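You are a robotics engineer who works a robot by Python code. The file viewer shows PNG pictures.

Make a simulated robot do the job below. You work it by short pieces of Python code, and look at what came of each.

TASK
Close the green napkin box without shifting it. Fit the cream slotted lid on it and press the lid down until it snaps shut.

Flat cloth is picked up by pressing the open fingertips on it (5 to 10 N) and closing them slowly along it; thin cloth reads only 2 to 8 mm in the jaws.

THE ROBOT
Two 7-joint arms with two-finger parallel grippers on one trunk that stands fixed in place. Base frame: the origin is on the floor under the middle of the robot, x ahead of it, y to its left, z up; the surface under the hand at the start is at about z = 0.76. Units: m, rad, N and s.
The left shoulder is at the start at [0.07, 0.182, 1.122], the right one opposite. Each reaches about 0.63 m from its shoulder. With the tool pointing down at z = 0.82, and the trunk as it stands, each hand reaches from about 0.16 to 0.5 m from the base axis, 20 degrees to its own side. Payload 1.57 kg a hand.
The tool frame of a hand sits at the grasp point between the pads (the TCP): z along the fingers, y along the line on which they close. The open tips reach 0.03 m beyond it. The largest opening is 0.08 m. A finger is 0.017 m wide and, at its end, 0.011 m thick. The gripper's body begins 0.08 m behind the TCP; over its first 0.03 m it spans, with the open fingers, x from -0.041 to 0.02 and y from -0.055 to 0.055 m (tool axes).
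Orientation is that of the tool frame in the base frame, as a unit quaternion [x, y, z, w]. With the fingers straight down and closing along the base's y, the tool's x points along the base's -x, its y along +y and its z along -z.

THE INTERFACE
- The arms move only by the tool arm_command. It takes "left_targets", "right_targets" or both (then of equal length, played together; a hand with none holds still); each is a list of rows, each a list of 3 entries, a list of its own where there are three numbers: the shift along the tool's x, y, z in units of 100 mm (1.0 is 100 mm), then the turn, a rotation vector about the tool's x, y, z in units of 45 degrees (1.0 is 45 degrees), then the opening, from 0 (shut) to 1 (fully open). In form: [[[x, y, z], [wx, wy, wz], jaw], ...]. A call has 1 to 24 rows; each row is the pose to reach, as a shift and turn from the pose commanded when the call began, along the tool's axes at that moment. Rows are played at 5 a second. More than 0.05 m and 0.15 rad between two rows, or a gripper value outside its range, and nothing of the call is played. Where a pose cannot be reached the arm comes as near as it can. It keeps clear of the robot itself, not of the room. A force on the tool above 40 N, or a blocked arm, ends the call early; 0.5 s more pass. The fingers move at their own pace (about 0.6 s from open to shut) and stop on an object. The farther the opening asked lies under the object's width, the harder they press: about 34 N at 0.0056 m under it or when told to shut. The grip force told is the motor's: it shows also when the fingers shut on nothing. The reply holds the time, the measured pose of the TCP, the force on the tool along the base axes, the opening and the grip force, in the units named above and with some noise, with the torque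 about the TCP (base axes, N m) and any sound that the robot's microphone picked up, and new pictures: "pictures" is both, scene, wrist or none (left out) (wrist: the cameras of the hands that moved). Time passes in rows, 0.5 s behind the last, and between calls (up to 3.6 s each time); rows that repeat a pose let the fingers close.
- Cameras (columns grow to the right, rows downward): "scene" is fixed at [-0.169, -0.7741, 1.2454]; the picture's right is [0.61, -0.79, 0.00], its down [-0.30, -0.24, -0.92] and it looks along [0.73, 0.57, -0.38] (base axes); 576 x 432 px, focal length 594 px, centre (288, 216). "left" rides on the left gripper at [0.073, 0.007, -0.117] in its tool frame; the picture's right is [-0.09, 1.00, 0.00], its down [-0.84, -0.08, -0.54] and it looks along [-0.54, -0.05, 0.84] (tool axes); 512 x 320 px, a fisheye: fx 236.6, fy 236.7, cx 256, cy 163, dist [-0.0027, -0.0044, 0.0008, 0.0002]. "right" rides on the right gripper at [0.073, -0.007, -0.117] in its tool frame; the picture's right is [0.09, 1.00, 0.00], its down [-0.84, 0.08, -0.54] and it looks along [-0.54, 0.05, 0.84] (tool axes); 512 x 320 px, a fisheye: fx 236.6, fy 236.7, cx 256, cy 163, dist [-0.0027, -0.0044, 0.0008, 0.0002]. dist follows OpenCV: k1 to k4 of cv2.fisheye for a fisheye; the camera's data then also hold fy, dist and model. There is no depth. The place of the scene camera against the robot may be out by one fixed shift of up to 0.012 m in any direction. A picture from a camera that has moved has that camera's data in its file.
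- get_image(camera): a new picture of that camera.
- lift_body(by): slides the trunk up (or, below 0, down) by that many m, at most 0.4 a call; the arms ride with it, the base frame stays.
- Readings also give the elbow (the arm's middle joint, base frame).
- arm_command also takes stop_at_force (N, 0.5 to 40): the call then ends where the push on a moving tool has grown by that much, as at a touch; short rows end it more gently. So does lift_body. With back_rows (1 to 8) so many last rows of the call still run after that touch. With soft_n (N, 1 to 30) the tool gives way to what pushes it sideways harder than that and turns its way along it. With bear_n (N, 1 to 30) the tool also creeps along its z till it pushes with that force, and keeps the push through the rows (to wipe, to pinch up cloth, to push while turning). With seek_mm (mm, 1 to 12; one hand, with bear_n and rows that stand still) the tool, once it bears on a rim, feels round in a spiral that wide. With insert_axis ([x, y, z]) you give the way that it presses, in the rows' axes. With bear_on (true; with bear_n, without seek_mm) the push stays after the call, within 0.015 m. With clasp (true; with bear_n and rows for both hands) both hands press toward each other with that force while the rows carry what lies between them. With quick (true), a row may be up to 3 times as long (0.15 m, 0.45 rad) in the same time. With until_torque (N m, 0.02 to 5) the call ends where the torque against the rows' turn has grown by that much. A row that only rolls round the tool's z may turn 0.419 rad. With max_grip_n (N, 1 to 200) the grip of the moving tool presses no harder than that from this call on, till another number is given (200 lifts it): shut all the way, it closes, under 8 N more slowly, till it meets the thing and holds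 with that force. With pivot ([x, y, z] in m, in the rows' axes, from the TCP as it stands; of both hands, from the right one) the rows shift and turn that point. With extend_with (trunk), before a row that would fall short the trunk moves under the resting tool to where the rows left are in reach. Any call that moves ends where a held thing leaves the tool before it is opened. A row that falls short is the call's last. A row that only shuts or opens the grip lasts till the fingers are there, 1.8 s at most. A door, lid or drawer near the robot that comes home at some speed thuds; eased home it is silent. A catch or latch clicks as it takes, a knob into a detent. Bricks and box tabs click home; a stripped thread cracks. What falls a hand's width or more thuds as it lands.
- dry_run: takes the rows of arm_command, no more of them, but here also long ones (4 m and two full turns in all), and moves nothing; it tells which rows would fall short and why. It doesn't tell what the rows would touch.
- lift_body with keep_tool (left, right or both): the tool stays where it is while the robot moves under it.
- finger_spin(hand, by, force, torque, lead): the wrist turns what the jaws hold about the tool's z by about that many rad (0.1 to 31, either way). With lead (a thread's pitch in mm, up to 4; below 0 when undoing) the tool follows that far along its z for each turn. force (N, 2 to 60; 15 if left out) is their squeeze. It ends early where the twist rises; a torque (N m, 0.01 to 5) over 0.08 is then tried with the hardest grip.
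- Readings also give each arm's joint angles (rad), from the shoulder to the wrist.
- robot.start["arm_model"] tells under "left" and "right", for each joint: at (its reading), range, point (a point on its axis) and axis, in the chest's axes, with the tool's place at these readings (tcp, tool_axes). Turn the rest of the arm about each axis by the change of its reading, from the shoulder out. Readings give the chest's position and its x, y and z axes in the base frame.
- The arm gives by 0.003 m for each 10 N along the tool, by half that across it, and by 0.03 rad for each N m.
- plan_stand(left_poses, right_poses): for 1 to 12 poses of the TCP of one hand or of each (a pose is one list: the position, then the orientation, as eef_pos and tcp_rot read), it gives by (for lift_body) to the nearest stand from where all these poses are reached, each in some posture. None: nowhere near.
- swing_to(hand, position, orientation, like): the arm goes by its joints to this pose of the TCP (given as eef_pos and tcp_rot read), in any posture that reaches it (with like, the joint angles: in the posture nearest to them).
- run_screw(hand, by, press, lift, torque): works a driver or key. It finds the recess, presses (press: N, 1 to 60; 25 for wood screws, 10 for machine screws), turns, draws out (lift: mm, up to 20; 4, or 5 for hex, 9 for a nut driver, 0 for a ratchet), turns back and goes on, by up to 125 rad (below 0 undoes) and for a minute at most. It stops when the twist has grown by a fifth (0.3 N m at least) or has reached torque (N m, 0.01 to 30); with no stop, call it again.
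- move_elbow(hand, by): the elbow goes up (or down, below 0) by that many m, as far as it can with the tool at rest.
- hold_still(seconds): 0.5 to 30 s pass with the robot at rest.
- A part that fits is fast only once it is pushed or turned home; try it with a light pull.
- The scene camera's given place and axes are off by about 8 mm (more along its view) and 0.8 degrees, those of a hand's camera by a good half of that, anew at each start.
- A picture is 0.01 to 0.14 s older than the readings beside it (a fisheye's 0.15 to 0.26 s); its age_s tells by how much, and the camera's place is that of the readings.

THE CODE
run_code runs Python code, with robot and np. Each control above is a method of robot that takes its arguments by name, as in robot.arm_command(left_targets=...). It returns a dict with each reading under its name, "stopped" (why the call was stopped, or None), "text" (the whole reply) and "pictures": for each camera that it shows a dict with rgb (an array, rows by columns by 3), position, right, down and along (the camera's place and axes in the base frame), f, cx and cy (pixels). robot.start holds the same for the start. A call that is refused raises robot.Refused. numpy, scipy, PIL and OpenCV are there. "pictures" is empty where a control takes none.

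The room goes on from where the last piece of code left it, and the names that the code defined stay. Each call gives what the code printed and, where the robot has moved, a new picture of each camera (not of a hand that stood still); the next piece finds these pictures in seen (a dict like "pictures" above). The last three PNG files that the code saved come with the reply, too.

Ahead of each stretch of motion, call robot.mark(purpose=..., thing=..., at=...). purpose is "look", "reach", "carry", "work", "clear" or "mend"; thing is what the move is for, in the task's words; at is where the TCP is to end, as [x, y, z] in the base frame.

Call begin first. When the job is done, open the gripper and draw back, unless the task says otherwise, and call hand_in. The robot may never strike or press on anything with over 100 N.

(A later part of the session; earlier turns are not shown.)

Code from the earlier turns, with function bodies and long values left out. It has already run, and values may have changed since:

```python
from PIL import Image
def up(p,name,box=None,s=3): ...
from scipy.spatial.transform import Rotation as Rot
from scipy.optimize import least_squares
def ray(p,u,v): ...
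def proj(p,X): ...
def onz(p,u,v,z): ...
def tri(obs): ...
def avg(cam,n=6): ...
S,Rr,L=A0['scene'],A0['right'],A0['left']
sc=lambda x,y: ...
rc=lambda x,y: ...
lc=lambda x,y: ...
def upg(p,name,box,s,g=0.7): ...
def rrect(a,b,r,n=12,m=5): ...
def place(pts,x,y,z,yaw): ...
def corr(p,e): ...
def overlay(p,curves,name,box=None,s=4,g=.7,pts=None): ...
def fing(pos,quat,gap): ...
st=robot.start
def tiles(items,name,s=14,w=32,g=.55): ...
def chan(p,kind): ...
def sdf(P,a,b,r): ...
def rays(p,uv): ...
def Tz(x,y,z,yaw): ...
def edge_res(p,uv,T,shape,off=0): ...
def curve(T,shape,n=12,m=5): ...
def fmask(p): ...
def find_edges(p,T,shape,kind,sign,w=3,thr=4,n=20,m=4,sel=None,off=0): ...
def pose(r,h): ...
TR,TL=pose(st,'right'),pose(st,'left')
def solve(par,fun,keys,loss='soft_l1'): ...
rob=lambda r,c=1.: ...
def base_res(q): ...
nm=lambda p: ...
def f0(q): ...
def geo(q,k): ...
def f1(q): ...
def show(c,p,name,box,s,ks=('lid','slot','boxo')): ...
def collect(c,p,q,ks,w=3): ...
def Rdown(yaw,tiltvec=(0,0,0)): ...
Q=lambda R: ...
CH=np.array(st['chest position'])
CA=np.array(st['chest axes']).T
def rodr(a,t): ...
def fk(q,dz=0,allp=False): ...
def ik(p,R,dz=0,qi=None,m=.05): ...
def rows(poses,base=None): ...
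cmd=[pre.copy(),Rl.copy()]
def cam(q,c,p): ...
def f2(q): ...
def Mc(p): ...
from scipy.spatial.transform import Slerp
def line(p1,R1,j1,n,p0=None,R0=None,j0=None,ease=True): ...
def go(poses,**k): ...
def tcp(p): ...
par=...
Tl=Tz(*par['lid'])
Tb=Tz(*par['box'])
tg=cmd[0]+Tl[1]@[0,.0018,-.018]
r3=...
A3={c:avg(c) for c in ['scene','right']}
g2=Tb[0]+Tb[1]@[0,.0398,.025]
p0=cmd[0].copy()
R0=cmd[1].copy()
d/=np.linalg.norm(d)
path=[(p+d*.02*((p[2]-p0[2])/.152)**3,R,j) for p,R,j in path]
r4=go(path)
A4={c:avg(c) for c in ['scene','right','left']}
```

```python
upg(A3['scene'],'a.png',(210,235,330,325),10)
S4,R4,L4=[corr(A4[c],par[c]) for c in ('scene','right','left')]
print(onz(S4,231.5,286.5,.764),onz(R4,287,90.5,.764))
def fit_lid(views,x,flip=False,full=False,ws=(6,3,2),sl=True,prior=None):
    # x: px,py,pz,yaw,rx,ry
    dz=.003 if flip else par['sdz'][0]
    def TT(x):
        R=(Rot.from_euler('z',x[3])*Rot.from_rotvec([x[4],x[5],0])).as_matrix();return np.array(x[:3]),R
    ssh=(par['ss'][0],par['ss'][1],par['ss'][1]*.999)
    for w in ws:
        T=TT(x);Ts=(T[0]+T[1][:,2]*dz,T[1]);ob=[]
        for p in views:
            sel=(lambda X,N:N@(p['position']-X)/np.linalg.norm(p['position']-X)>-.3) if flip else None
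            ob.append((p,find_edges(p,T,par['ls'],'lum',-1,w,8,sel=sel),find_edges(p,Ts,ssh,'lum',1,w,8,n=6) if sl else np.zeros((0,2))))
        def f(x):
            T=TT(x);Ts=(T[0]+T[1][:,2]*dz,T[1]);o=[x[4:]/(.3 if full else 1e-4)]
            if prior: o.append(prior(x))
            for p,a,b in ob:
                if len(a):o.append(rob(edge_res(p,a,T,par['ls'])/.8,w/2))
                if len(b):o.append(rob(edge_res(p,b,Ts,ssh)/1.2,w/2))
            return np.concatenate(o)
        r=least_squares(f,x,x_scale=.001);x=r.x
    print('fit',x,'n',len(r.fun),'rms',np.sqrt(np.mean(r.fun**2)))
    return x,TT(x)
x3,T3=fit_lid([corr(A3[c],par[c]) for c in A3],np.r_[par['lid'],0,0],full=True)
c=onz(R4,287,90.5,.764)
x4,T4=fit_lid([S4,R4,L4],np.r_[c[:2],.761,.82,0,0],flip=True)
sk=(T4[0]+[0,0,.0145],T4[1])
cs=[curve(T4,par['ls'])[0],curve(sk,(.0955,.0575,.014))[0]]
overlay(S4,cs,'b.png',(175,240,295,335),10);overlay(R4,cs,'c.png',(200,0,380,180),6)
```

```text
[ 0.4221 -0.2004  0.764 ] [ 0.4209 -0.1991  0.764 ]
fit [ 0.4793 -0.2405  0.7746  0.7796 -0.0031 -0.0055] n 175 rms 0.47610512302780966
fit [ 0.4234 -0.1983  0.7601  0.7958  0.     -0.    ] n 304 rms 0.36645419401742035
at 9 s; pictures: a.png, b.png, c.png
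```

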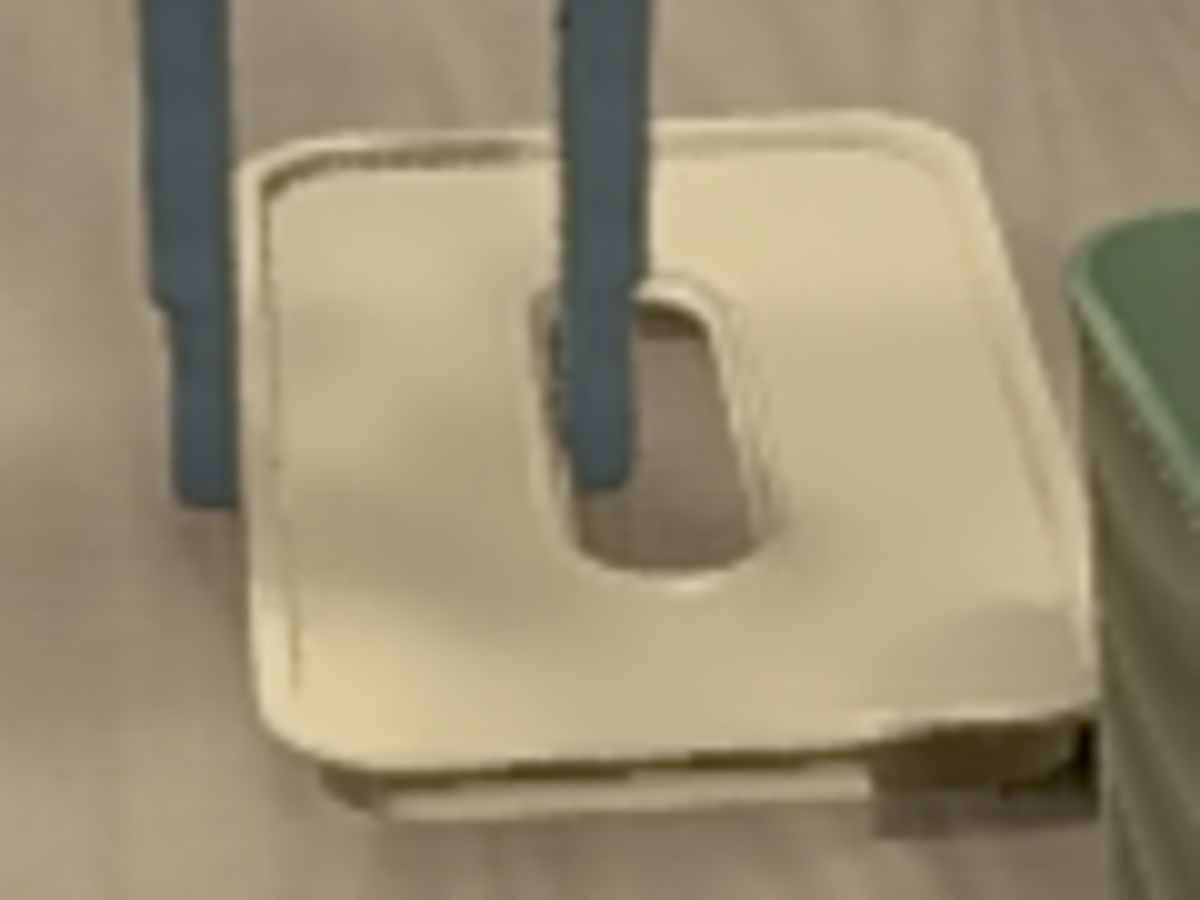

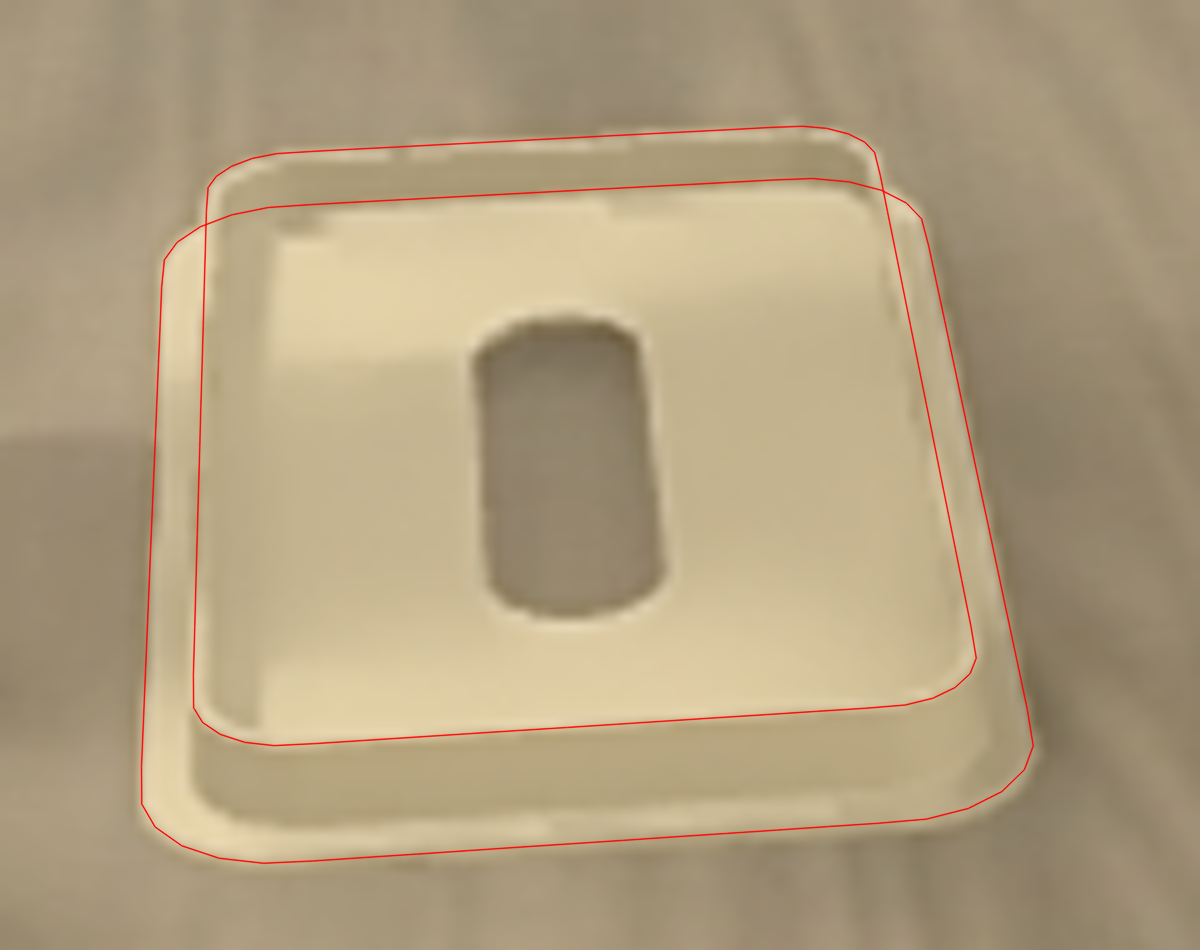

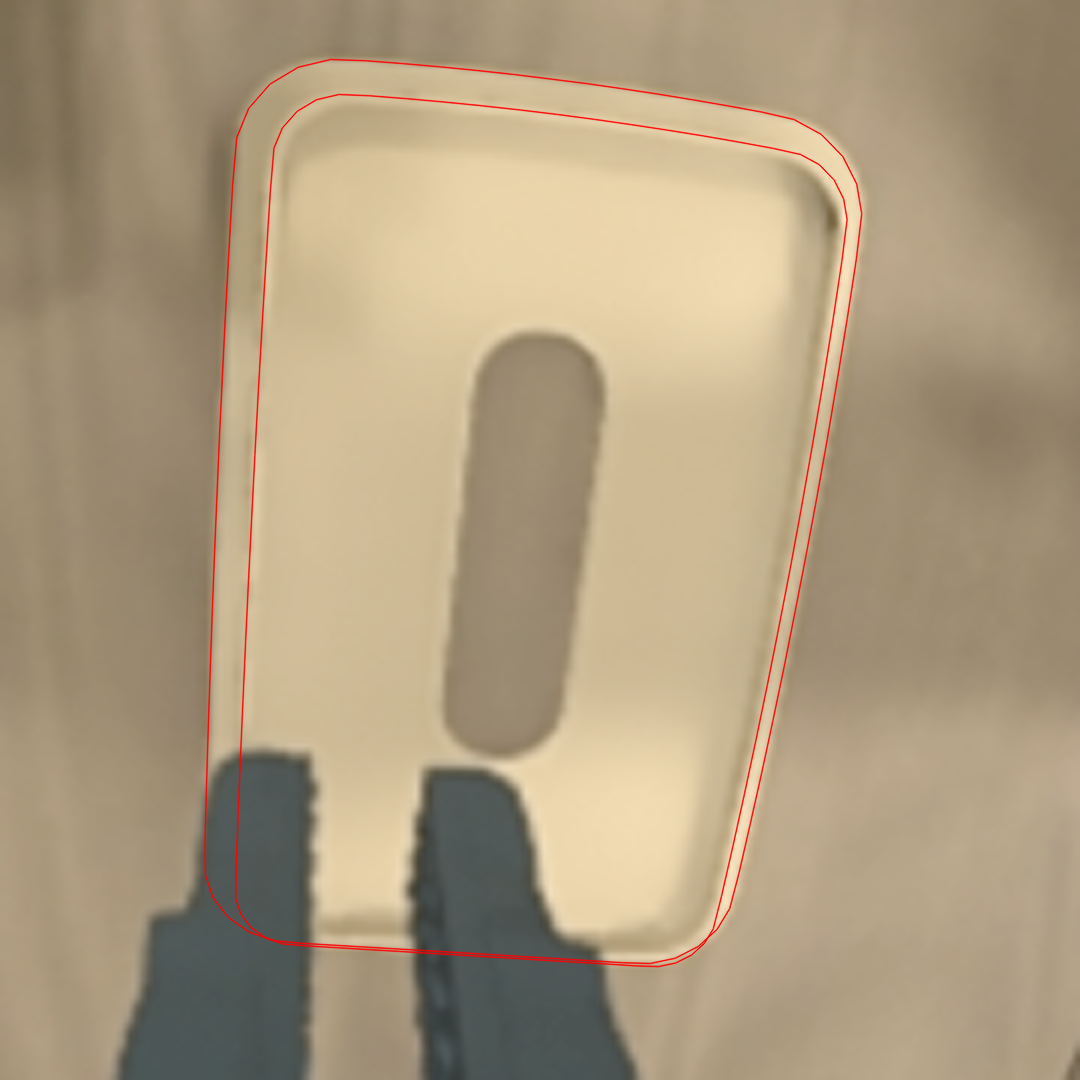

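```python
MOD={h:{k:np.array(v) for k,v in st['arm_model'][h].items()} for h in ('left','right')}
def FK(h,q,dz=0):
    m=MOD[h];R=np.eye(3);t=np.zeros(3);ps=[]
    for i in range(7):
        ps.append(R@m['point'][i]+t)
        Ri=rodr(m['axis'][i]/np.linalg.norm(m['axis'][i]),q[i]-m['at'][i]); t=t+R@(m['point'][i]-Ri@m['point'][i]); R=R@Ri
    return CH+[0,0,dz]+CA@(R@m['tcp']+t),CA@R@m['tool_axes'].T,CH+[0,0,dz]+np.array(ps)@CA.T
def IK(h,p,R,qi,dz=0,m=.05):
    lim=MOD[h]['range']
    def f(q):
        a,b,_=FK(h,q,dz);return np.r_[(a-p)*1000,Rot.from_matrix(b@R.T).as_rotvec()*200,(q-qi)*.3]
    r=least_squares(f,np.clip(qi,lim[:,0]+m+1e-3,lim[:,1]-m-1e-3),bounds=(lim[:,0]+m,lim[:,1]-m),max_nfev=150);return r.x,np.linalg.norm(r.fun[:6])
psi=np.radians(105); HC=np.array([.425,-.195,.86]); ex=np.array([np.cos(psi),np.sin(psi),0]);ey=np.array([-ex[1],ex[0],0]);ez=np.array([0,0,1.])
def Rleft(a):  # a=0: camera on top
    z=-ex;x=ez;R=np.c_[x,np.cross(z,x),z];return R@Rot.from_euler('z',a).as_matrix()
qL=np.array(r4['left_joint angles']);qR=np.array(r4['right_joint angles'])
rng=np.random.default_rng(0)
for i in range(10):
    qi=np.r_[rng.uniform(0,1.5),rng.uniform(0,1),rng.uniform(-1.5,0),1.2,rng.uniform(-2.5,2.5),rng.choice([-1,1]),rng.uniform(-1,1)]
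    q,e=IK('left',HC+.088*ex,Rleft(0),qi)
    if e<1: print(q,FK('left',q)[2][3])
print('right')
q=qR
for nme,p,yw in [('pinch',T4[0]+T4[1]@[0,.057,.035],x4[3]),('hand',HC+ey*.057+ez*.028,psi),('up',HC+ey*.04+ez*.12,psi),('regrip',HC+ey*.04+ez*.01,psi)]:
    q,e=IK('right',p,Rdown(yw),q);print(nme,p,q,e,FK('right',q)[2][3])
cmd[0],cmd[1]=tcp(A4['right']);print(cmd)
print(robot.dry_run(right_targets=rows([(T4[0]+T4[1]@[0,.057,.035],Rdown(x4[3]),.2),(HC+ey*.057+ez*.028,Rdown(psi),0),(HC+ey*.04+ez*.12,Rdown(psi),.8),(HC+ey*.04+ez*.01,Rdown(psi),.8)]))['text'])
```

```text
[ 0.871   0.2315 -1.6918  0.9712 -2.6751 -0.6844  0.512 ] [0.2347 0.2112 0.9798]
[ 0.5729  0.1681 -1.0238  0.9717  2.6144 -0.6943  1.0224] [0.1981 0.2004 0.9447]
[ 0.4963  0.1109 -0.8236  0.9718  2.3377 -0.7576  1.144 ] [0.1875 0.1905 0.9368]
[ 0.9249  0.2219 -1.8103  0.9713 -2.5125 -0.7144  0.4356] [0.2406 0.2096 0.9867]
[ 1.0507  0.1718 -2.1012  0.9713 -2.1487 -0.8189  0.2929] [0.2539 0.201  1.0036]
[ 0.4614  0.0751 -0.7222  0.9717 -0.9351  0.7981 -1.9488] [0.1824 0.1843 0.9335]
[ 0.4912  0.1059 -0.81    0.9718 -0.822   0.7626 -1.9906] [0.1868 0.1896 0.9363]
[ 0.5915  0.1786 -1.0698  0.972  -0.4607  0.6829 -2.1514] [0.2006 0.2022 0.9467]
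[ 0.3766 -0.0593 -0.4026  0.9721  1.8319 -0.9533  1.2901] [0.1691 0.161  0.9274]
[ 0.8644  0.2323 -1.6775  0.9713 -2.6953 -0.6813  0.5219] [0.2339 0.2113 0.9789]
right
pinch [ 0.3827 -0.1584  0.7951] [ 0.9192  0.6055 -1.1225  1.5262  1.0476 -1.5822  0.0011] 0.0007509902503868633 [ 0.2278 -0.2891  1.0139]
hand [ 0.3699 -0.2098  0.888 ] [ 1.1137  0.8691 -1.0552  1.7605  1.311  -1.7724 -1.0429] 0.0007366277872998231 [ 0.2147 -0.3356  1.0632]
up [ 0.3864 -0.2054  0.98  ] [ 1.4719  0.7887 -1.1155  1.6031  1.5088 -1.9571 -1.046 ] 0.0005397273710195113 [ 0.2383 -0.3222  1.1153]
regrip [ 0.3864 -0.2054  0.87  ] [ 1.1987  0.8267 -1.2273  1.6354  1.3259 -1.6486 -1.0762] 0.0002811727876642516 [ 0.2249 -0.3278  1.0697]
[array([ 0.4439, -0.2299,  0.9464]), array([[-0.7083, -0.7059,  0.0002],
       [-0.7059,  0.7083,  0.0003],
       [-0.0003,  0.0001, -1.    ]])]
every row is in reach
at 9 s; pictures: scene, right
```

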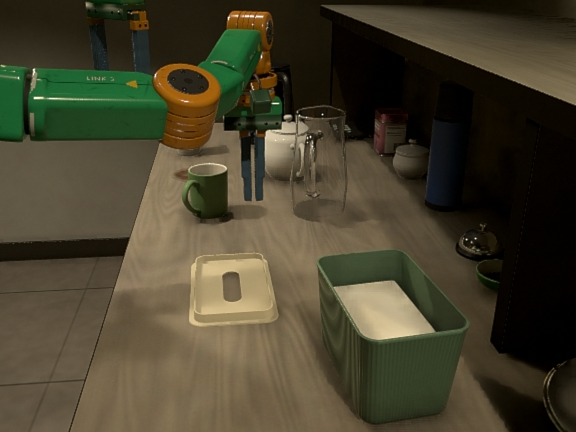

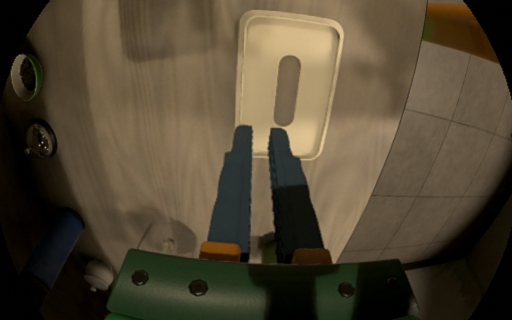

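```python
preL=HC+.20*ex
for nme,qi,a in [('A',[1.05,0.17,-2.10,0.97,-2.15,-0.82,-1.28],None),('A2',[.95,0.2,-1.85,0.97,-2.45,-0.72,-1.15],None),('B',[0.4963,0.1109,-0.8236,0.97,2.34,-0.757,-.43],None),('C',[0.59,0.18,-1.07,0.97,-0.46,0.68,-.58],None),('C2',[0.87,0.23,-1.69,0.97,0.46,0.68,-1.06],None)]:
    qi=np.array(qi);R=FK('left',qi)[1];a=np.pi/2*np.sign(Rot.from_matrix(Rleft(0).T@R).as_rotvec()[2])
    q1,e1=IK('left',HC+.088*ex,Rleft(a),qi);q,e=IK('left',preL,Rleft(a),q1)
    print(nme,a,'toolx',Rleft(a)[:,0],q1,q,e1,e)
    for t in np.linspace(0,1,7):
        p,R,ps=FK('left',qL+(q-qL)*t);print('  ',p,R[:,2],'wrist',ps[5])
cmdL=list(pose(r4,'left'))
for a in (np.pi/2,-np.pi/2):
    print(robot.dry_run(left_targets=rows([(preL,Rleft(a),.6),(HC+.088*ex,Rleft(a),.6)],cmdL))['text'])
```

```text
A 1.5707963267948966 toolx [-0.9659 -0.2588  0.    ] [ 1.0503  0.1721 -2.1006  0.9719 -2.1491 -0.8184 -1.2785] [ 1.1078  0.5792 -2.1963  1.2975 -2.2418 -0.959  -1.3362] 5.032201521425634e-06 0.0005257263434442182
   [ 0.3527 -0.0574  1.0911] [ 0.0009  0.0013 -1.    ] wrist [ 0.3525 -0.0577  1.3011]
   [ 0.4577 -0.0611  1.0446] [ 0.2704 -0.196  -0.9426] wrist [ 0.4009 -0.02    1.2425]
   [ 0.5384 -0.0478  1.001 ] [ 0.5044 -0.3276 -0.7989] wrist [0.4324 0.021  1.1688]
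   [ 0.575  -0.0333  0.9563] [ 0.6344 -0.4667 -0.6163] wrist [0.4418 0.0647 1.0857]
   [ 0.5574 -0.0261  0.9102] [ 0.6264 -0.6494 -0.4312] wrist [0.4258 0.1102 1.0008]
   [ 0.4853 -0.0206  0.8722] [ 0.4823 -0.8424 -0.2405] wrist [0.384  0.1562 0.9227]
   [ 0.3732 -0.0018  0.86  ] [ 0.2588 -0.9659  0.    ] wrist [0.3188 0.201  0.8601]
A2 1.5707963267948966 toolx [-0.9659 -0.2588  0.    ] [ 0.9439  0.2171 -1.8533  0.9719 -2.4553 -0.727  -1.1611] [ 0.9571  0.6443 -1.9141  1.2975 -2.5143 -0.855  -1.1985] 1.6579092537485156e-05 0.0005264528028826003
   [ 0.3527 -0.0574  1.0911] [ 0.0009  0.0013 -1.    ] wrist [ 0.3525 -0.0577  1.3011]
   [ 0.4586 -0.0594  1.0432] [ 0.2639 -0.202  -0.9432] wrist [ 0.4031 -0.017   1.2413]
   [ 0.5406 -0.0439  0.9984] [ 0.5032 -0.3327 -0.7975] wrist [0.4349 0.0259 1.1659]
   [ 0.5792 -0.0268  0.9547] [ 0.6482 -0.4621 -0.6053] wrist [0.4431 0.0702 1.0818]
   [ 0.5635 -0.0184  0.9118] [ 0.6571 -0.6348 -0.4065] wrist [0.4255 0.1149 0.9972]
   [ 0.4914 -0.0151  0.8756] [ 0.5168 -0.8289 -0.2144] wrist [0.3828 0.1589 0.9207]
   [ 0.3732 -0.0018  0.86  ] [ 0.2588 -0.9659  0.    ] wrist [0.3188 0.201  0.8601]
B 1.5707963267948966 toolx [-0.9659 -0.2588  0.    ] [ 0.4963  0.1114 -0.8252  0.9724  2.3396 -0.7568 -0.4276] [ 0.3049  0.4955 -0.7159  1.298   2.4259 -0.8836 -0.3912] 7.490837012307685e-06 0.0005426154065164624
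   [ 0.3527 -0.0574  1.0911] [ 0.0009  0.0013 -1.    ] wrist [ 0.3525 -0.0577  1.3011]
   [ 0.2963 -0.1716  1.1222] [-0.5001 -0.6942 -0.5176] wrist [ 0.4013 -0.0258  1.231 ]
   [ 0.3737 -0.1785  1.2218] [-0.2663 -0.9023  0.3391] wrist [0.4297 0.011  1.1506]
   [ 0.5322 -0.0985  1.1743] [ 0.4613 -0.7216  0.5163] wrist [0.4354 0.0531 1.0658]
   [ 0.5823 -0.0299  0.9881] [ 0.7857 -0.6183  0.0202] wrist [0.4172 0.0999 0.9837]
   [ 0.4894 -0.0162  0.8514] [ 0.5366 -0.792  -0.2913] wrist [0.3766 0.15   0.9125]
   [ 0.3732 -0.0018  0.86  ] [ 0.2588 -0.9659  0.    ] wrist [0.3188 0.201  0.8601]
C -1.5707963267948966 toolx [0.9659 0.2588 0.    ] [ 0.5917  0.178  -1.0699  0.9703 -0.4602  0.6838 -0.5814] [ 0.4351  0.5917 -0.9904  1.2965 -0.3964  0.7999 -0.5725] 6.557367587738289e-06 0.0005493695830928695
   [ 0.3527 -0.0574  1.0911] [ 0.0009  0.0013 -1.    ] wrist [ 0.3525 -0.0577  1.3011]
   [ 0.3416 -0.0854  1.0429] [-0.2968 -0.3083 -0.9038] wrist [ 0.4039 -0.0207  1.2328]
   [ 0.3336 -0.1042  1.0149] [-0.4765 -0.5901 -0.6517] wrist [0.4336 0.0197 1.1518]
   [ 0.3391 -0.1073  0.994 ] [-0.4746 -0.8113 -0.3415] wrist [0.4388 0.063  1.0658]
   [ 0.3559 -0.0908  0.9652] [-0.3006 -0.9499 -0.0854] wrist [0.4191 0.1086 0.9832]
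   [ 0.3719 -0.0546  0.9199] [-0.0245 -0.9991  0.0363] wrist [0.3772 0.1552 0.9123]
   [ 0.3732 -0.0018  0.86  ] [ 0.2588 -0.9659  0.    ] wrist [0.319  0.2011 0.8599]
C2 -1.5707963267948966 toolx [0.9659 0.2588 0.    ] [ 0.8692  0.231  -1.6887  0.9706  0.4622  0.6839 -1.0568] [ 0.8474  0.6655 -1.7214  1.2967  0.4306  0.8063 -1.0852] 4.534485394024502e-06 0.0005326008799237888
   [ 0.3527 -0.0574  1.0911] [ 0.0009  0.0013 -1.    ] wrist [ 0.3525 -0.0577  1.3011]
   [ 0.3391 -0.0765  1.0494] [-0.3103 -0.2876 -0.9061] wrist [ 0.4042 -0.0161  1.2398]
   [ 0.3282 -0.09    1.026 ] [-0.5131 -0.5588 -0.6516] wrist [0.4359 0.0273 1.1629]
   [ 0.3317 -0.0926  1.0098] [-0.5308 -0.7828 -0.3248] wrist [0.4432 0.0718 1.0781]
   [ 0.3501 -0.0799  0.984 ] [-0.3546 -0.9339 -0.0466] wrist [0.4247 0.1162 0.9938]
   [ 0.3709 -0.0495  0.9349] [-0.0514 -0.9957  0.0774] wrist [0.3818 0.1596 0.9186]
   [ 0.3732 -0.0018  0.86  ] [ 0.2588 -0.9659  0.    ] wrist [0.3189 0.201  0.8599]
left hand would fall short: row 1, 2 (row 1: joint 7 at its end (1 is at the shoulder); short by 0.021 m and 0.14 rad; another posture of the arm reaches the last pose; with extend_with the robot looks for a place from which the rows are in reach)
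left hand would fall short: row 1, 2 (row 1: joint 5 at its end (1 is at the shoulder); short by 0.107 m and 1.344 rad; another posture of the arm reaches the last pose; with extend_with the robot looks for a place from which the rows are in reach)
at 9 s; pictures: scene
```

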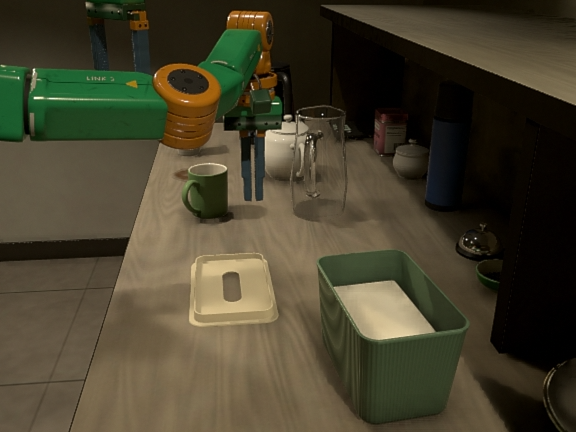

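```python
qA=np.array([1.1078,0.5792,-2.1963,1.2975,-2.2418,-0.959,-1.3362])
robot.mark(purpose='mend',thing='cream slotted lid',at=preL.tolist())
r5=robot.swing_to(hand='left',position=preL.tolist(),orientation=Q(Rleft(np.pi/2)),like=qA.tolist())
print(r5['text'])
cmdL=[preL.copy(),Rleft(np.pi/2)]
print(robot.dry_run(left_targets=rows([(HC+.088*ex,Rleft(a),.6) for a in (np.pi/2,1,.5,0,-.5,-1,-1.56)],cmdL))['text'])
```

```text
t: 12.7
left_eef_pos: [0.3738, -0.001, 0.8593]
left_tcp_rot: [-0.094, 0.701, -0.701, 0.091]
left_wrist_force: [0.3, -0.1, -0.4]
left_torque: [-0.06, 0.01, -0.02]
left_finger_gap: 0.0798
left_finger_force: 0.2
left_joint angles: [1.093, 0.604, -2.161, 1.321, -2.276, -0.939, -1.33]
left_elbow: [0.2355, 0.2918, 1.0204]
right_eef_pos: [0.4444, -0.2292, 0.9474]
right_tcp_rot: [-0.381, 0.924, -0.001, -0.001]
right_wrist_force: [-0.1, -0.3, -0.5]
right_torque: [0.01, 0.01, 0.02]
right_finger_gap: 0.0
right_finger_force: 22.6
right_joint angles: [1.379, 0.613, -1.002, 1.166, 1.223, -1.915, -0.335]
right_elbow: [0.2578, -0.292, 1.0961]
trunk travel left (down, up): [-0.759, 0.181]
chest position: [0.0029, -0.0006, 1.1208]
chest axes: [[1.0, 0.0, -0.0031], [0.0, 1.0, 0.0004], [0.0031, -0.0004, 1.0]]
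every row is in reach
at 13 s; pictures: scene, right, left
```

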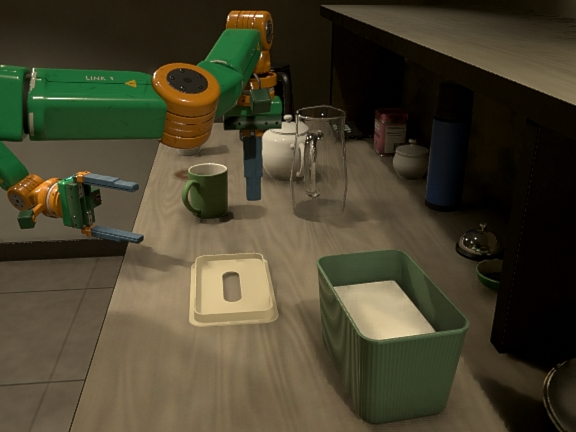

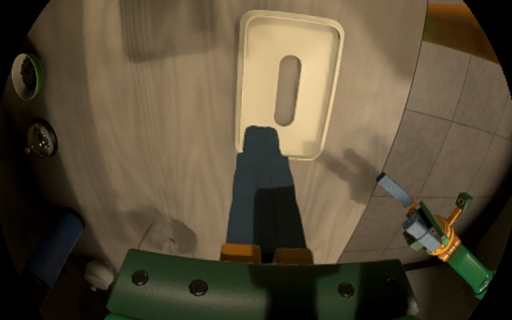

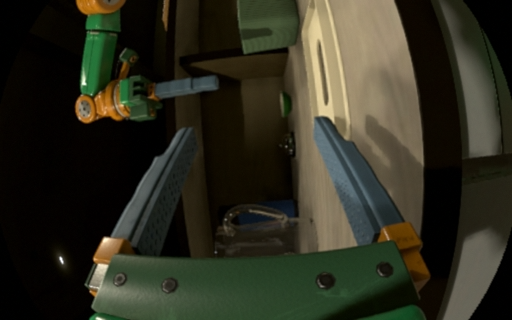

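```python
pin=T4[0]+T4[1]@[0,.057,.0335]; Rp=Rdown(x4[3])
robot.mark(purpose='mend',thing='cream slotted lid',at=pin.tolist())
def bez(p0,c,p1,R0,R1,j0,j1,n):
    sl=Slerp([0,1],Rot.from_matrix([R0,R1]));o=[]
    for t in np.arange(1,n+1)/n:
        s=min(1,.5*t+.5*(3*t*t-2*t**3));o.append(((1-s)**2*p0+2*s*(1-s)*c+s*s*p1,sl(s).as_matrix(),j0+(j1-j0)*min(1,2*s)))
    return o
r6=go(bez(cmd[0],pin+[0,0,.09],pin+[0,0,.02],cmd[1],Rp,0,.2,7))
A6={c:avg(c,3) for c in ['scene','right']}
x6,T6=fit_lid([corr(A6[c],par[c]) for c in A6],x4.copy(),flip=True)
print('tcp in lid',(tcp(A6['right'])[0]-T6[0])@T6[1])
```

```text
t: 15.3
right_eef_pos: [0.3836, -0.1582, 0.8136]
right_tcp_rot: [-0.385, 0.923, -0.003, 0.001]
right_wrist_force: [-0.1, 0.1, 0.0]
right_torque: [0.0, -0.03, -0.02]
right_finger_gap: 0.0161
right_finger_force: 0.0
right_joint angles: [1.038, 0.651, -1.236, 1.592, 1.148, -1.573, 0.077]
right_elbow: [0.234, -0.2979, 1.0331]
right joints allow a turn about the tool's z of: [3.316, -3.142]
chest position: [0.0026, -0.0003, 1.1213] 
stopped None target [ 0.3827 -0.1584  0.8136]
fit [ 0.4226 -0.1998  0.7612  0.7974  0.     -0.    ] n 165 rms 0.45892516927193205
tcp in lid [0.0022 0.0566 0.0517]
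at 15 s; pictures: scene, right
```

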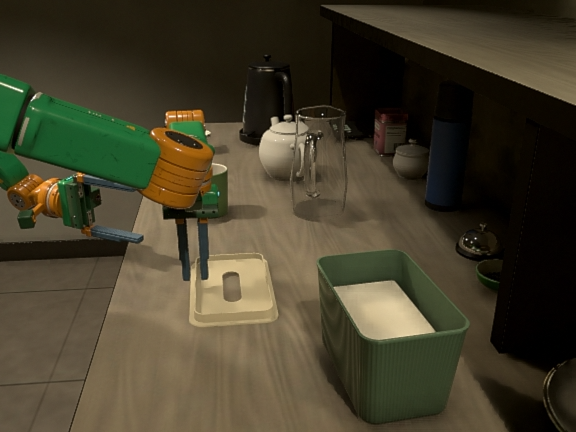

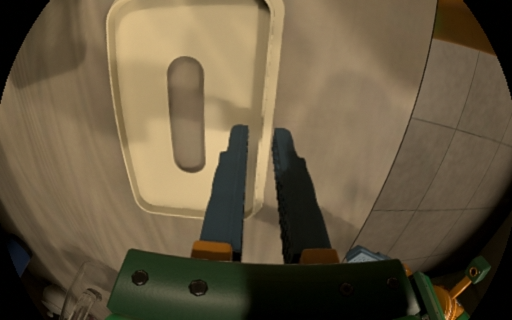

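```python
p0=cmd[0].copy()
zs=[.005,.01,.014,.017,.0185,.02,.021,.022,.023,.024,.025]
r7=go([(p0+T4[1]@[-.002*min(1,z/.01),0,-z],cmd[1],.2) for z in zs],stop_at_force=2.5)
A7={c:avg(c,2) for c in ['scene','right']};print(tcp(A7['right']))
```

```text
t: 17.0
right_eef_pos: [0.3842, -0.1578, 0.7958]
right_tcp_rot: [-0.386, 0.922, -0.003, 0.0]
right_wrist_force: [-0.1, 1.6, 1.3]
right_torque: [0.01, 0.0, 0.0]
right_finger_gap: 0.016
right_finger_force: 0.1
right_joint angles: [1.002, 0.641, -1.25, 1.555, 1.119, -1.525, 0.059]
right_elbow: [0.2303, -0.2969, 1.0277]
right joints allow a turn about the tool's z of: [3.491, -3.142]
chest position: [0.0031, 0.0005, 1.1208]
stopped in row 6 (right hand): the force on the tool changed by as much as was asked; the commanded pose now lies on the row's line, as far along as the tool got 
stopped stopped in row 6 (right hand): the force on the tool changed by as much as was asked; the commanded pose now lies on the row's line, as far along as the tool got target [ 0.3813 -0.1598  0.7886]
(array([ 0.383 , -0.1604,  0.7968]), array([[-0.7007, -0.7134,  0.0027],
       [-0.7134,  0.7007, -0.0048],
       [ 0.0016, -0.0053, -1.    ]]))
at 17 s; pictures: scene, right
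```

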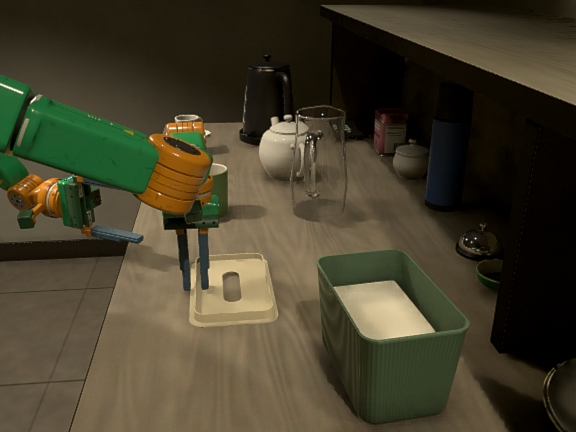

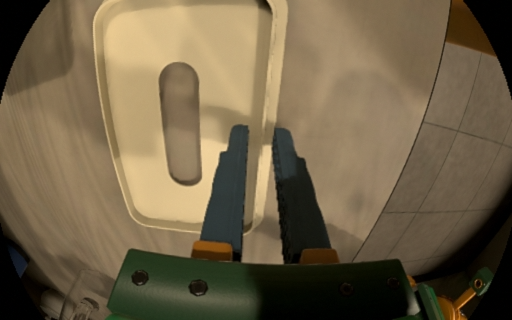

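```python
cmd[0]=np.array([.3813,-.1598,.7965]);cmd[1]=Rp
r8=go([(cmd[0],cmd[1],0.0)],max_grip_n=200)
A8={c:avg(c,2) for c in ['scene','right']}
r9=go(line(cmd[0]+[0,0,.015],cmd[1],0,3))
A9={c:avg(c,2) for c in ['scene','right']}
for A in (A7,A8,A9):
    t=tcp(A['right'])
    x,T=fit_lid([corr(A[c],par[c]) for c in A],x6+[0,0,t[0][2]-.7968,0,0,0],flip=True,full=True,ws=(10,6,3,2))
    print('tcp in lid',(t[0]-T[0])@T[1])
```

```text
t: 17.5
right_eef_pos: [0.3827, -0.16, 0.7988]
right_tcp_rot: [-0.386, 0.922, -0.003, -0.001]
right_wrist_force: [0.9, 0.0, 2.8]
right_mean force: [0.36, 0.26, 2.31]
right_torque: [0.07, -0.01, 0.03]
right_finger_gap: 0.002
right_finger_force: 33.9
right_joint angles: [1.004, 0.642, -1.248, 1.557, 1.121, -1.527, 0.058]
right_elbow: [0.2303, -0.2969, 1.0277]
right joints allow a turn about the tool's z of: [3.491, -3.142]
chest position: [0.0032, 0.0003, 1.1208] 
stopped None target [ 0.3813 -0.1598  0.7965]
t: 18.5
right_eef_pos: [0.3833, -0.1582, 0.8123]
right_tcp_rot: [-0.386, 0.923, -0.002, -0.002]
right_wrist_force: [0.1, 0.0, -0.8]
right_torque: [0.04, 0.03, 0.03]
right_finger_gap: 0.0017
right_finger_force: 34.3
right_joint angles: [1.031, 0.651, -1.23, 1.59, 1.145, -1.573, 0.073]
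right_elbow: [0.2311, -0.2965, 1.0328]
right joints allow a turn about the tool's z of: [3.316, -3.142]
chest position: [0.0035, 0.0002, 1.1208] 
stopped None target [ 0.3813 -0.1598  0.8115]
fit [ 0.423  -0.2     0.7618  0.7962  0.0011 -0.017 ] n 158 rms 0.4871160440203764
tcp in lid [0.0009 0.0563 0.0349]
fit [ 0.4234 -0.2001  0.7642  0.7896 -0.0326 -0.0216] n 152 rms 0.3182847125245724
tcp in lid [0.0009 0.0562 0.0346]
fit [ 0.4232 -0.2003  0.7798  0.7861 -0.0542 -0.02  ] n 152 rms 0.3957295468965874
tcp in lid [0.0011 0.0555 0.0347]
at 19 s; pictures: scene, right
```

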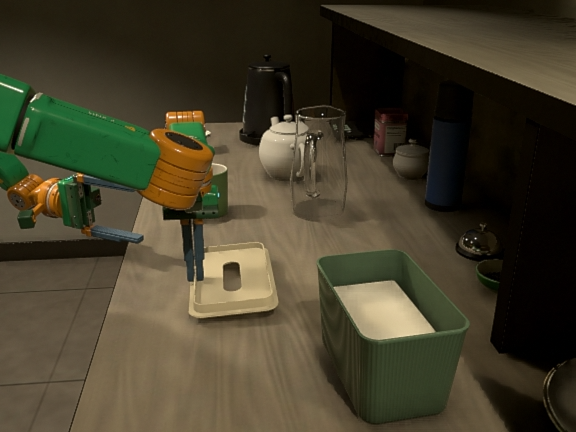

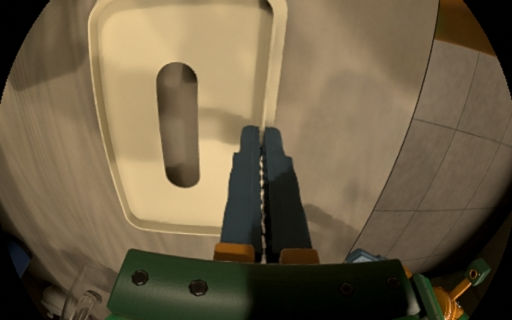

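```python
x9=x.copy()
r=robot.hold_still(seconds=1.0);print([l for l in r['text'].split('\n') if l.startswith(('right_mean','right_finger','t:'))])
A10={c:avg(c,2) for c in ['scene','right']}
t=tcp(A10['right'])
x10,T10=fit_lid([corr(A10[c],par[c]) for c in A10],x9,flip=True,full=True)
print('tcp in lid',(t[0]-T10[0])@T10[1])
```

```text
['t: 19.5', 'right_mean force: [0.28, 0.0, -0.35]', 'right_finger_gap: 0.0017', 'right_finger_force: 33.9']
fit [ 0.4233 -0.2003  0.7797  0.7865 -0.0562 -0.0197] n 151 rms 0.3921020116013729
tcp in lid [0.0011 0.0555 0.0347]
at 20 s; pictures: scene
```

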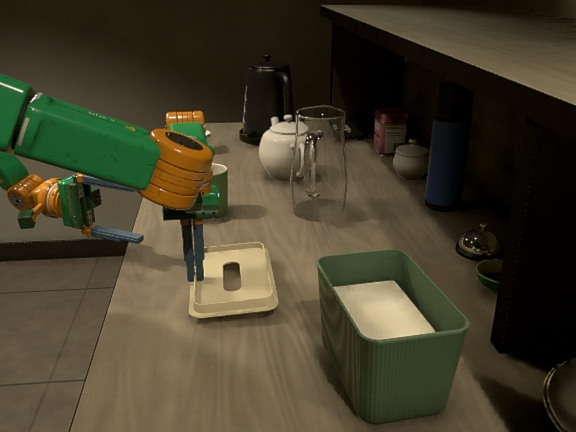

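```python
def TT(x): return np.array(x[:3]),(Rot.from_euler('z',x[3])*Rot.from_rotvec([x[4],x[5],0])).as_matrix()
Tn=TT(x10+[0,0,-.001,0,0,.017])
def tool_for(Tnow,tnow,Tgoal):
    D=Tgoal[1]@Tnow[1].T; return Tgoal[0]+D@(tnow[0]-Tnow[0]),D@tnow[1]
Tg=Tz(HC[0],HC[1],HC[2]-.007,psi)
pg,Rg=tool_for(Tn,cmd,Tg);print(pg,Rg[:,2])
robot.mark(purpose='mend',thing='cream slotted lid',at=pg.tolist())
path=bez(cmd[0],(cmd[0]+pg)/2+[0,0,.03],pg,cmd[1],Rg,0,0,11)
r11=go(path)
A11={c:avg(c,2) for c in ['scene','right','left']}
x11,T11=fit_lid([corr(A11[c],par[c]) for c in ('scene','right')],np.r_[Tg[0],psi,0,0],flip=True,full=True)
t=tcp(A11['right']);print('tcp in lid',(t[0]-T11[0])@T11[1])
overlay(corr(A11['left'],par['left']),[curve(T11,par['ls'])[0]],'a.png',None,2)
```

```text
[ 0.3707 -0.2104  0.889 ] [-0.0535 -0.0171 -0.9984]
t: 22.2
right_eef_pos: [0.373, -0.2101, 0.8894]
right_tcp_rot: [0.795, -0.606, -0.013, 0.024]
right_wrist_force: [0.3, -0.4, 0.2]
right_torque: [0.01, 0.04, -0.03]
right_finger_gap: 0.0016
right_finger_force: 34.4
right_joint angles: [1.225, 0.848, -1.187, 1.702, 1.379, -1.765, -1.042]
right_elbow: [0.2214, -0.3307, 1.0731]
right joints allow a turn about the tool's z of: [4.014, -1.92]
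chest position: [0.0024, -0.0012, 1.1208] 
stopped None target [ 0.3707 -0.2104  0.889 ]
fit [ 0.4257 -0.1968  0.855   1.8286 -0.0386 -0.006 ] n 112 rms 0.29941448346536786
tcp in lid [0.0007 0.0541 0.0355]
at 22 s; pictures: scene, right, a.png
```

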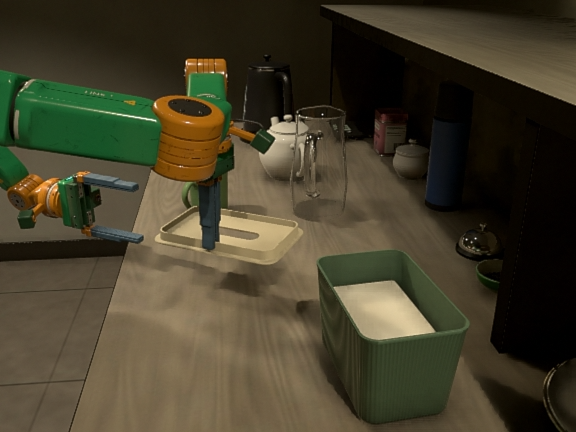

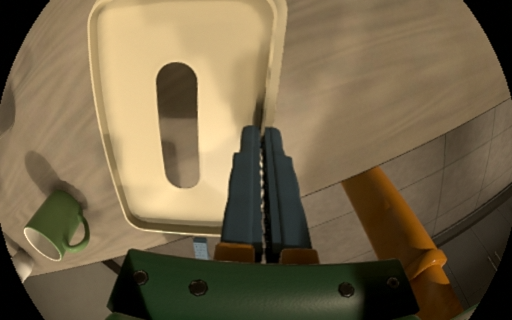

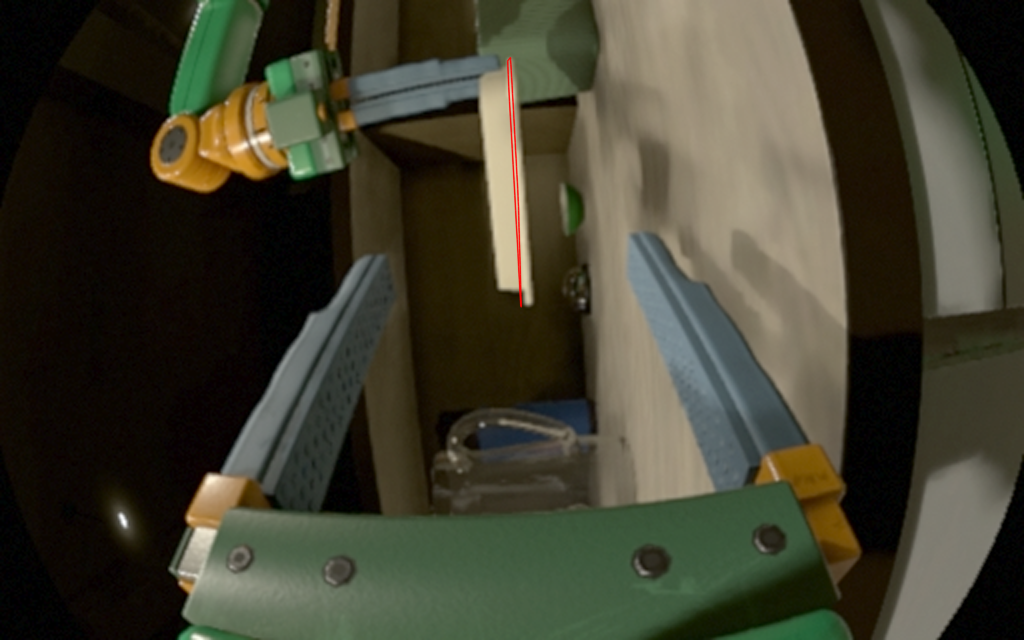

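```python
A11['left']=avg('left',8)
upg(A11['left'],'a.png',(200,15,300,165),8)
L11=corr(A11['left'],par['left'])
def on_plane(p,u,v,o,n):
    d=ray(p,u,v);return p['position']+d*((o-p['position'])@n)/(d@n)
lum=chan(L11,'lum')
for v in (50,70,90,110,130):
    pr=lum[v,225:280];g=np.gradient(pr);a=225+np.argmax(g);b=225+np.argmin(g)
    print(v,a,b,(on_plane(L11,a,v,T11[0]+.096*T11[1][:,0],T11[1][:,0])-HC)@np.c_[ex,ey,ez],(on_plane(L11,b,v,T11[0]+.103*T11[1][:,0],T11[1][:,0])-HC)@np.c_[ex,ey,ez])
RtcL=Rot.from_matrix([TL[1].T@Mc(L),pose(r11,'left')[1].T@Mc(A11['left'])]).mean().as_matrix()
def tcpL(p):
    R=Rot.from_matrix(Mc(p)@RtcL.T).as_matrix(); return p['position']-R@[.073,.007,-.117],R
print(tcpL(A11['left']),r11['left_eef_pos'],cmdL)
```

```text
50 239 257 [0.0942 0.0478 0.0073] [ 0.1013  0.0469 -0.0088]
70 242 259 [0.0941 0.0286 0.0067] [ 0.1012  0.0284 -0.0089]
90 243 261 [0.094  0.009  0.0079] [ 0.1012  0.0093 -0.0091]
110 245 263 [ 0.094  -0.0116  0.0083] [ 0.1011 -0.0107 -0.0093]
130 247 264 [ 0.0939 -0.0336  0.0087] [ 0.101  -0.0319 -0.0086]
(array([ 0.3734, -0.002 ,  0.8599]), array([[-0.9663, -0.0043,  0.2574],
       [-0.2574,  0.0009, -0.9663],
       [ 0.0039, -1.    , -0.002 ]])) [0.3737, -0.0012, 0.8594] [array([ 0.3732, -0.0018,  0.86  ]), array([[-0.9659, -0.    ,  0.2588],
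       [-0.2588, -0.    , -0.9659],
       [ 0.    , -1.    ,  0.    ]])]
at 22 s; pictures: a.png
```

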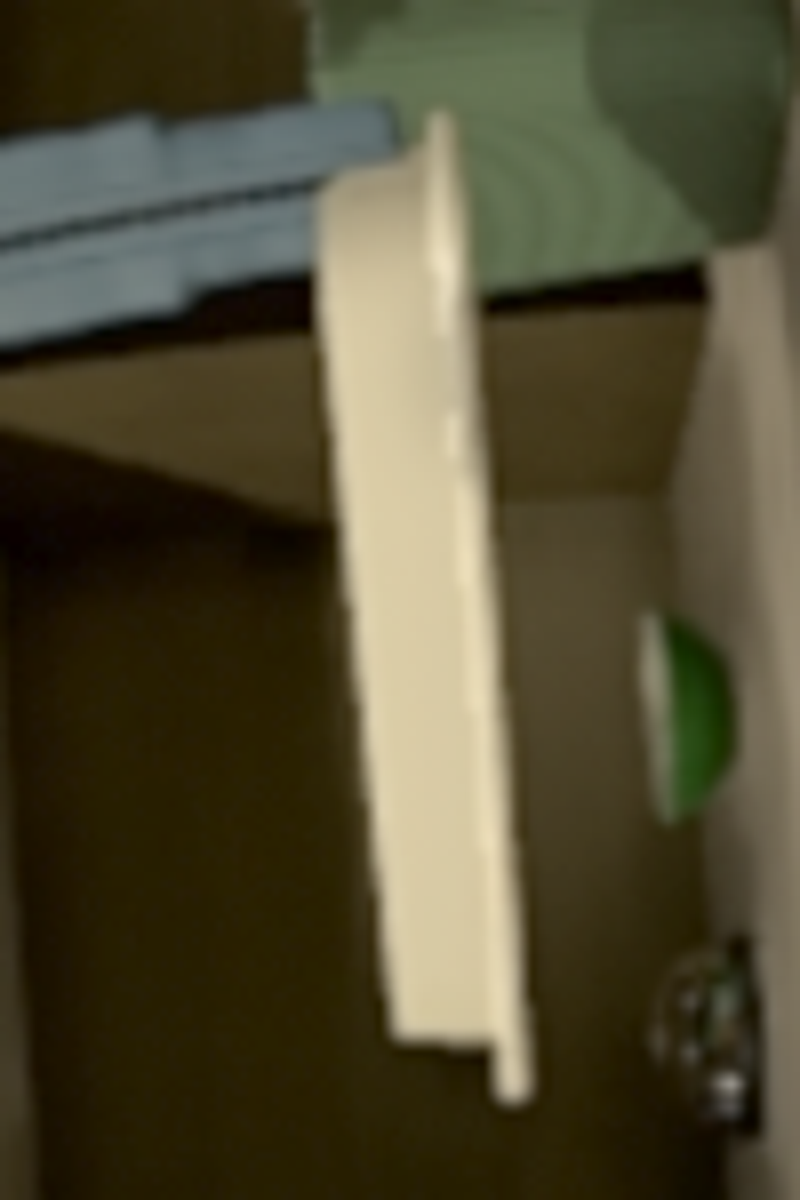

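```python
jawL=[1.0]
def lineL(p1,R1,j1,n): return line(p1,R1,j1,n,cmdL[0],cmdL[1],jawL[0])
def brief(r): print('\n'.join(l for l in r['text'].split('\n') if not any(k in l for k in ('elbow','trunk','chest','tcp_rot'))))
def goL(poses,**k):
    r=robot.arm_command(left_targets=rows(poses,cmdL),**k)
    if r['stopped'] is None: cmdL[0],cmdL[1]=poses[-1][0].copy(),poses[-1][1].copy()
    else: cmdL[0],cmdL[1]=pose(r,'left')
    jawL[0]=poses[-1][2]; brief(r); return r
gL=HC+.087*ex-.0003*ez
robot.mark(purpose='mend',thing='cream slotted lid',at=gL.tolist())
r12=goL(lineL(gL,cmdL[1],.5,6))
if r12['stopped'] is None: r12=goL([(cmdL[0],cmdL[1],0.)])
```

```text
t: 24.3
left_eef_pos: [0.4029, -0.111, 0.8595]
left_wrist_force: [-0.5, 0.3, 0.4]
left_torque: [-0.02, 0.02, 0.04]
left_finger_gap: 0.04
left_finger_force: 0.0
left_joint angles: [1.033, 0.19, -2.056, 0.988, -2.201, -0.801, -1.271]
right_eef_pos: [0.3731, -0.2104, 0.8891]
right_wrist_force: [-0.5, 0.7, -0.5]
right_torque: [-0.01, 0.02, 0.01]
right_finger_gap: 0.0016
right_finger_force: 34.4
right_joint angles: [1.225, 0.848, -1.187, 1.703, 1.379, -1.765, -1.04]
left joints allow a turn about the tool's z of: [1.92, -4.363]
t: 25.1
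left_eef_pos: [0.4025, -0.1106, 0.8594]
left_wrist_force: [-0.4, -0.4, 0.3]
left_mean force: [-0.39, -0.17, 0.55]
left_torque: [-0.02, 0.03, -0.01]
left_finger_gap: 0.0154
left_finger_force: 34.2
left_joint angles: [1.031, 0.192, -2.056, 0.99, -2.201, -0.801, -1.272]
right_eef_pos: [0.3731, -0.2103, 0.889]
right_wrist_force: [0.8, 0.3, -1.7]
right_mean force: [0.16, 0.14, -1.03]
right_torque: [-0.07, 0.04, -0.04]
right_finger_gap: 0.0017
right_finger_force: 33.8
right_joint angles: [1.225, 0.848, -1.187, 1.702, 1.379, -1.765, -1.038]
left joints allow a turn about the tool's z of: [1.92, -4.363]
at 25 s; pictures: scene, left
```

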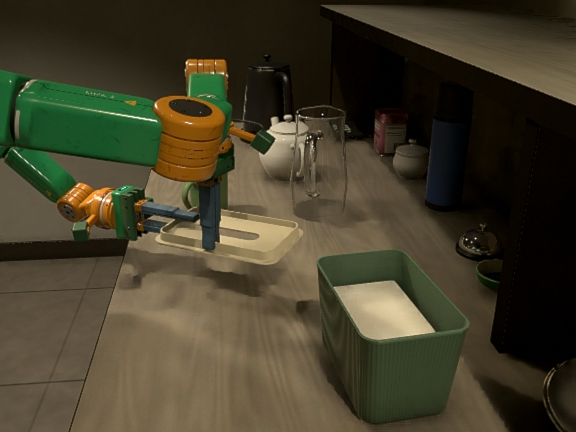

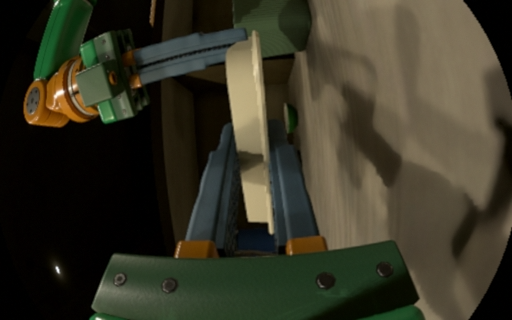

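```python
upR=HC+ey*.04+ez*.12
robot.mark(purpose='mend',thing='cream slotted lid',at=upR.tolist())
path=[(cmd[0],cmd[1],.25)]+line(upR,Rdown(psi),.82,5,j0=.25)
r13=go(path)
A13={c:avg(c,2) for c in ['scene','right','left']}
x13,T13=fit_lid([corr(A13[c],par[c]) for c in ('scene','right')],x11.copy(),flip=True,full=True,ws=(10,6,3,2))
print(r13['left_finger_gap'])
```

```text
t: 28.0
right_eef_pos: [0.3871, -0.2045, 0.9796]
right_tcp_rot: [0.793, -0.609, -0.001, 0.0]
right_wrist_force: [0.5, 0.7, -0.4]
right_torque: [0.02, 0.01, 0.03]
right_finger_gap: 0.0656
right_finger_force: 0.1
right_joint angles: [1.618, 0.824, -1.325, 1.618, 1.613, -1.848, -1.028]
right_elbow: [0.2344, -0.3284, 1.1354]
right joints allow a turn about the tool's z of: [4.014, -1.92]
chest position: [0.0028, 0.0, 1.1205] 
stopped None target [ 0.3864 -0.2054  0.98  ]
fit [ 0.4274 -0.1969  0.8536  1.829  -0.04   -0.0008] n 148 rms 0.4324786626578394
0.0153
at 28 s; pictures: scene, right
```

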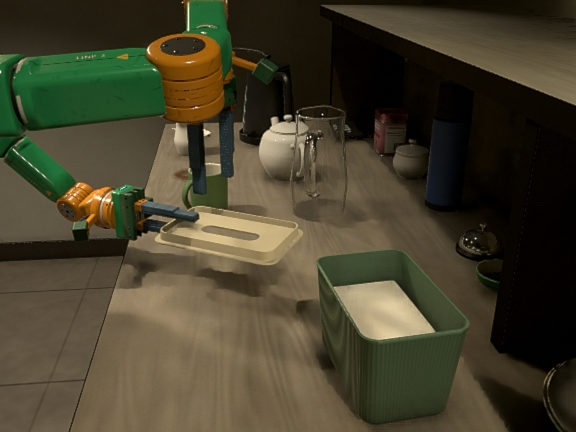

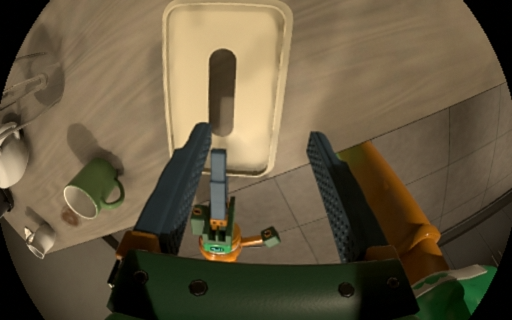

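```python
robot.mark(purpose='mend',thing='cream slotted lid',at=cmdL[0].tolist())
n=12;ts=np.arange(1,n+1)/n;ss=.5*ts+.5*(3*ts**2-2*ts**3)
r14=robot.arm_command(left_targets=[[[0,0,0],[0,0,float(-4*s)],0] for s in ss]);brief(r14)
cmdL[1]=Rleft(-np.pi/2)
A14={c:avg(c,4) for c in ['scene','right','left']}
x14,T14=fit_lid([corr(A14[c],par[c]) for c in ('scene','right')],np.array([.425,-.197,.8665,psi,0,0]),full=True,ws=(10,6,3,2))
overlay(corr(A14['right'],par['right']),[curve(T14,par['ls'])[0]],'a.png',None,2)
```

```text
t: 31.0
left_eef_pos: [0.4042, -0.1117, 0.8607]
left_wrist_force: [-0.5, -0.2, -0.4]
left_torque: [0.0, 0.02, 0.0]
left_finger_gap: 0.0153
left_finger_force: 34.3
left_joint angles: [1.091, 0.162, -2.183, 0.997, -2.051, -0.85, 1.824]
right_eef_pos: [0.3874, -0.2037, 0.9792]
right_wrist_force: [0.7, 0.4, 0.4]
right_torque: [0.03, -0.03, 0.01]
right_finger_gap: 0.0656
right_finger_force: 0.1
right_joint angles: [1.618, 0.824, -1.323, 1.623, 1.616, -1.85, -1.023]
left joints allow a turn about the tool's z of: [5.061, -1.222]
fit [ 0.4255 -0.1985  0.8665  1.8031 -0.0117  0.0106] n 213 rms 0.613812134431376
at 31 s; pictures: scene, left, a.png
```

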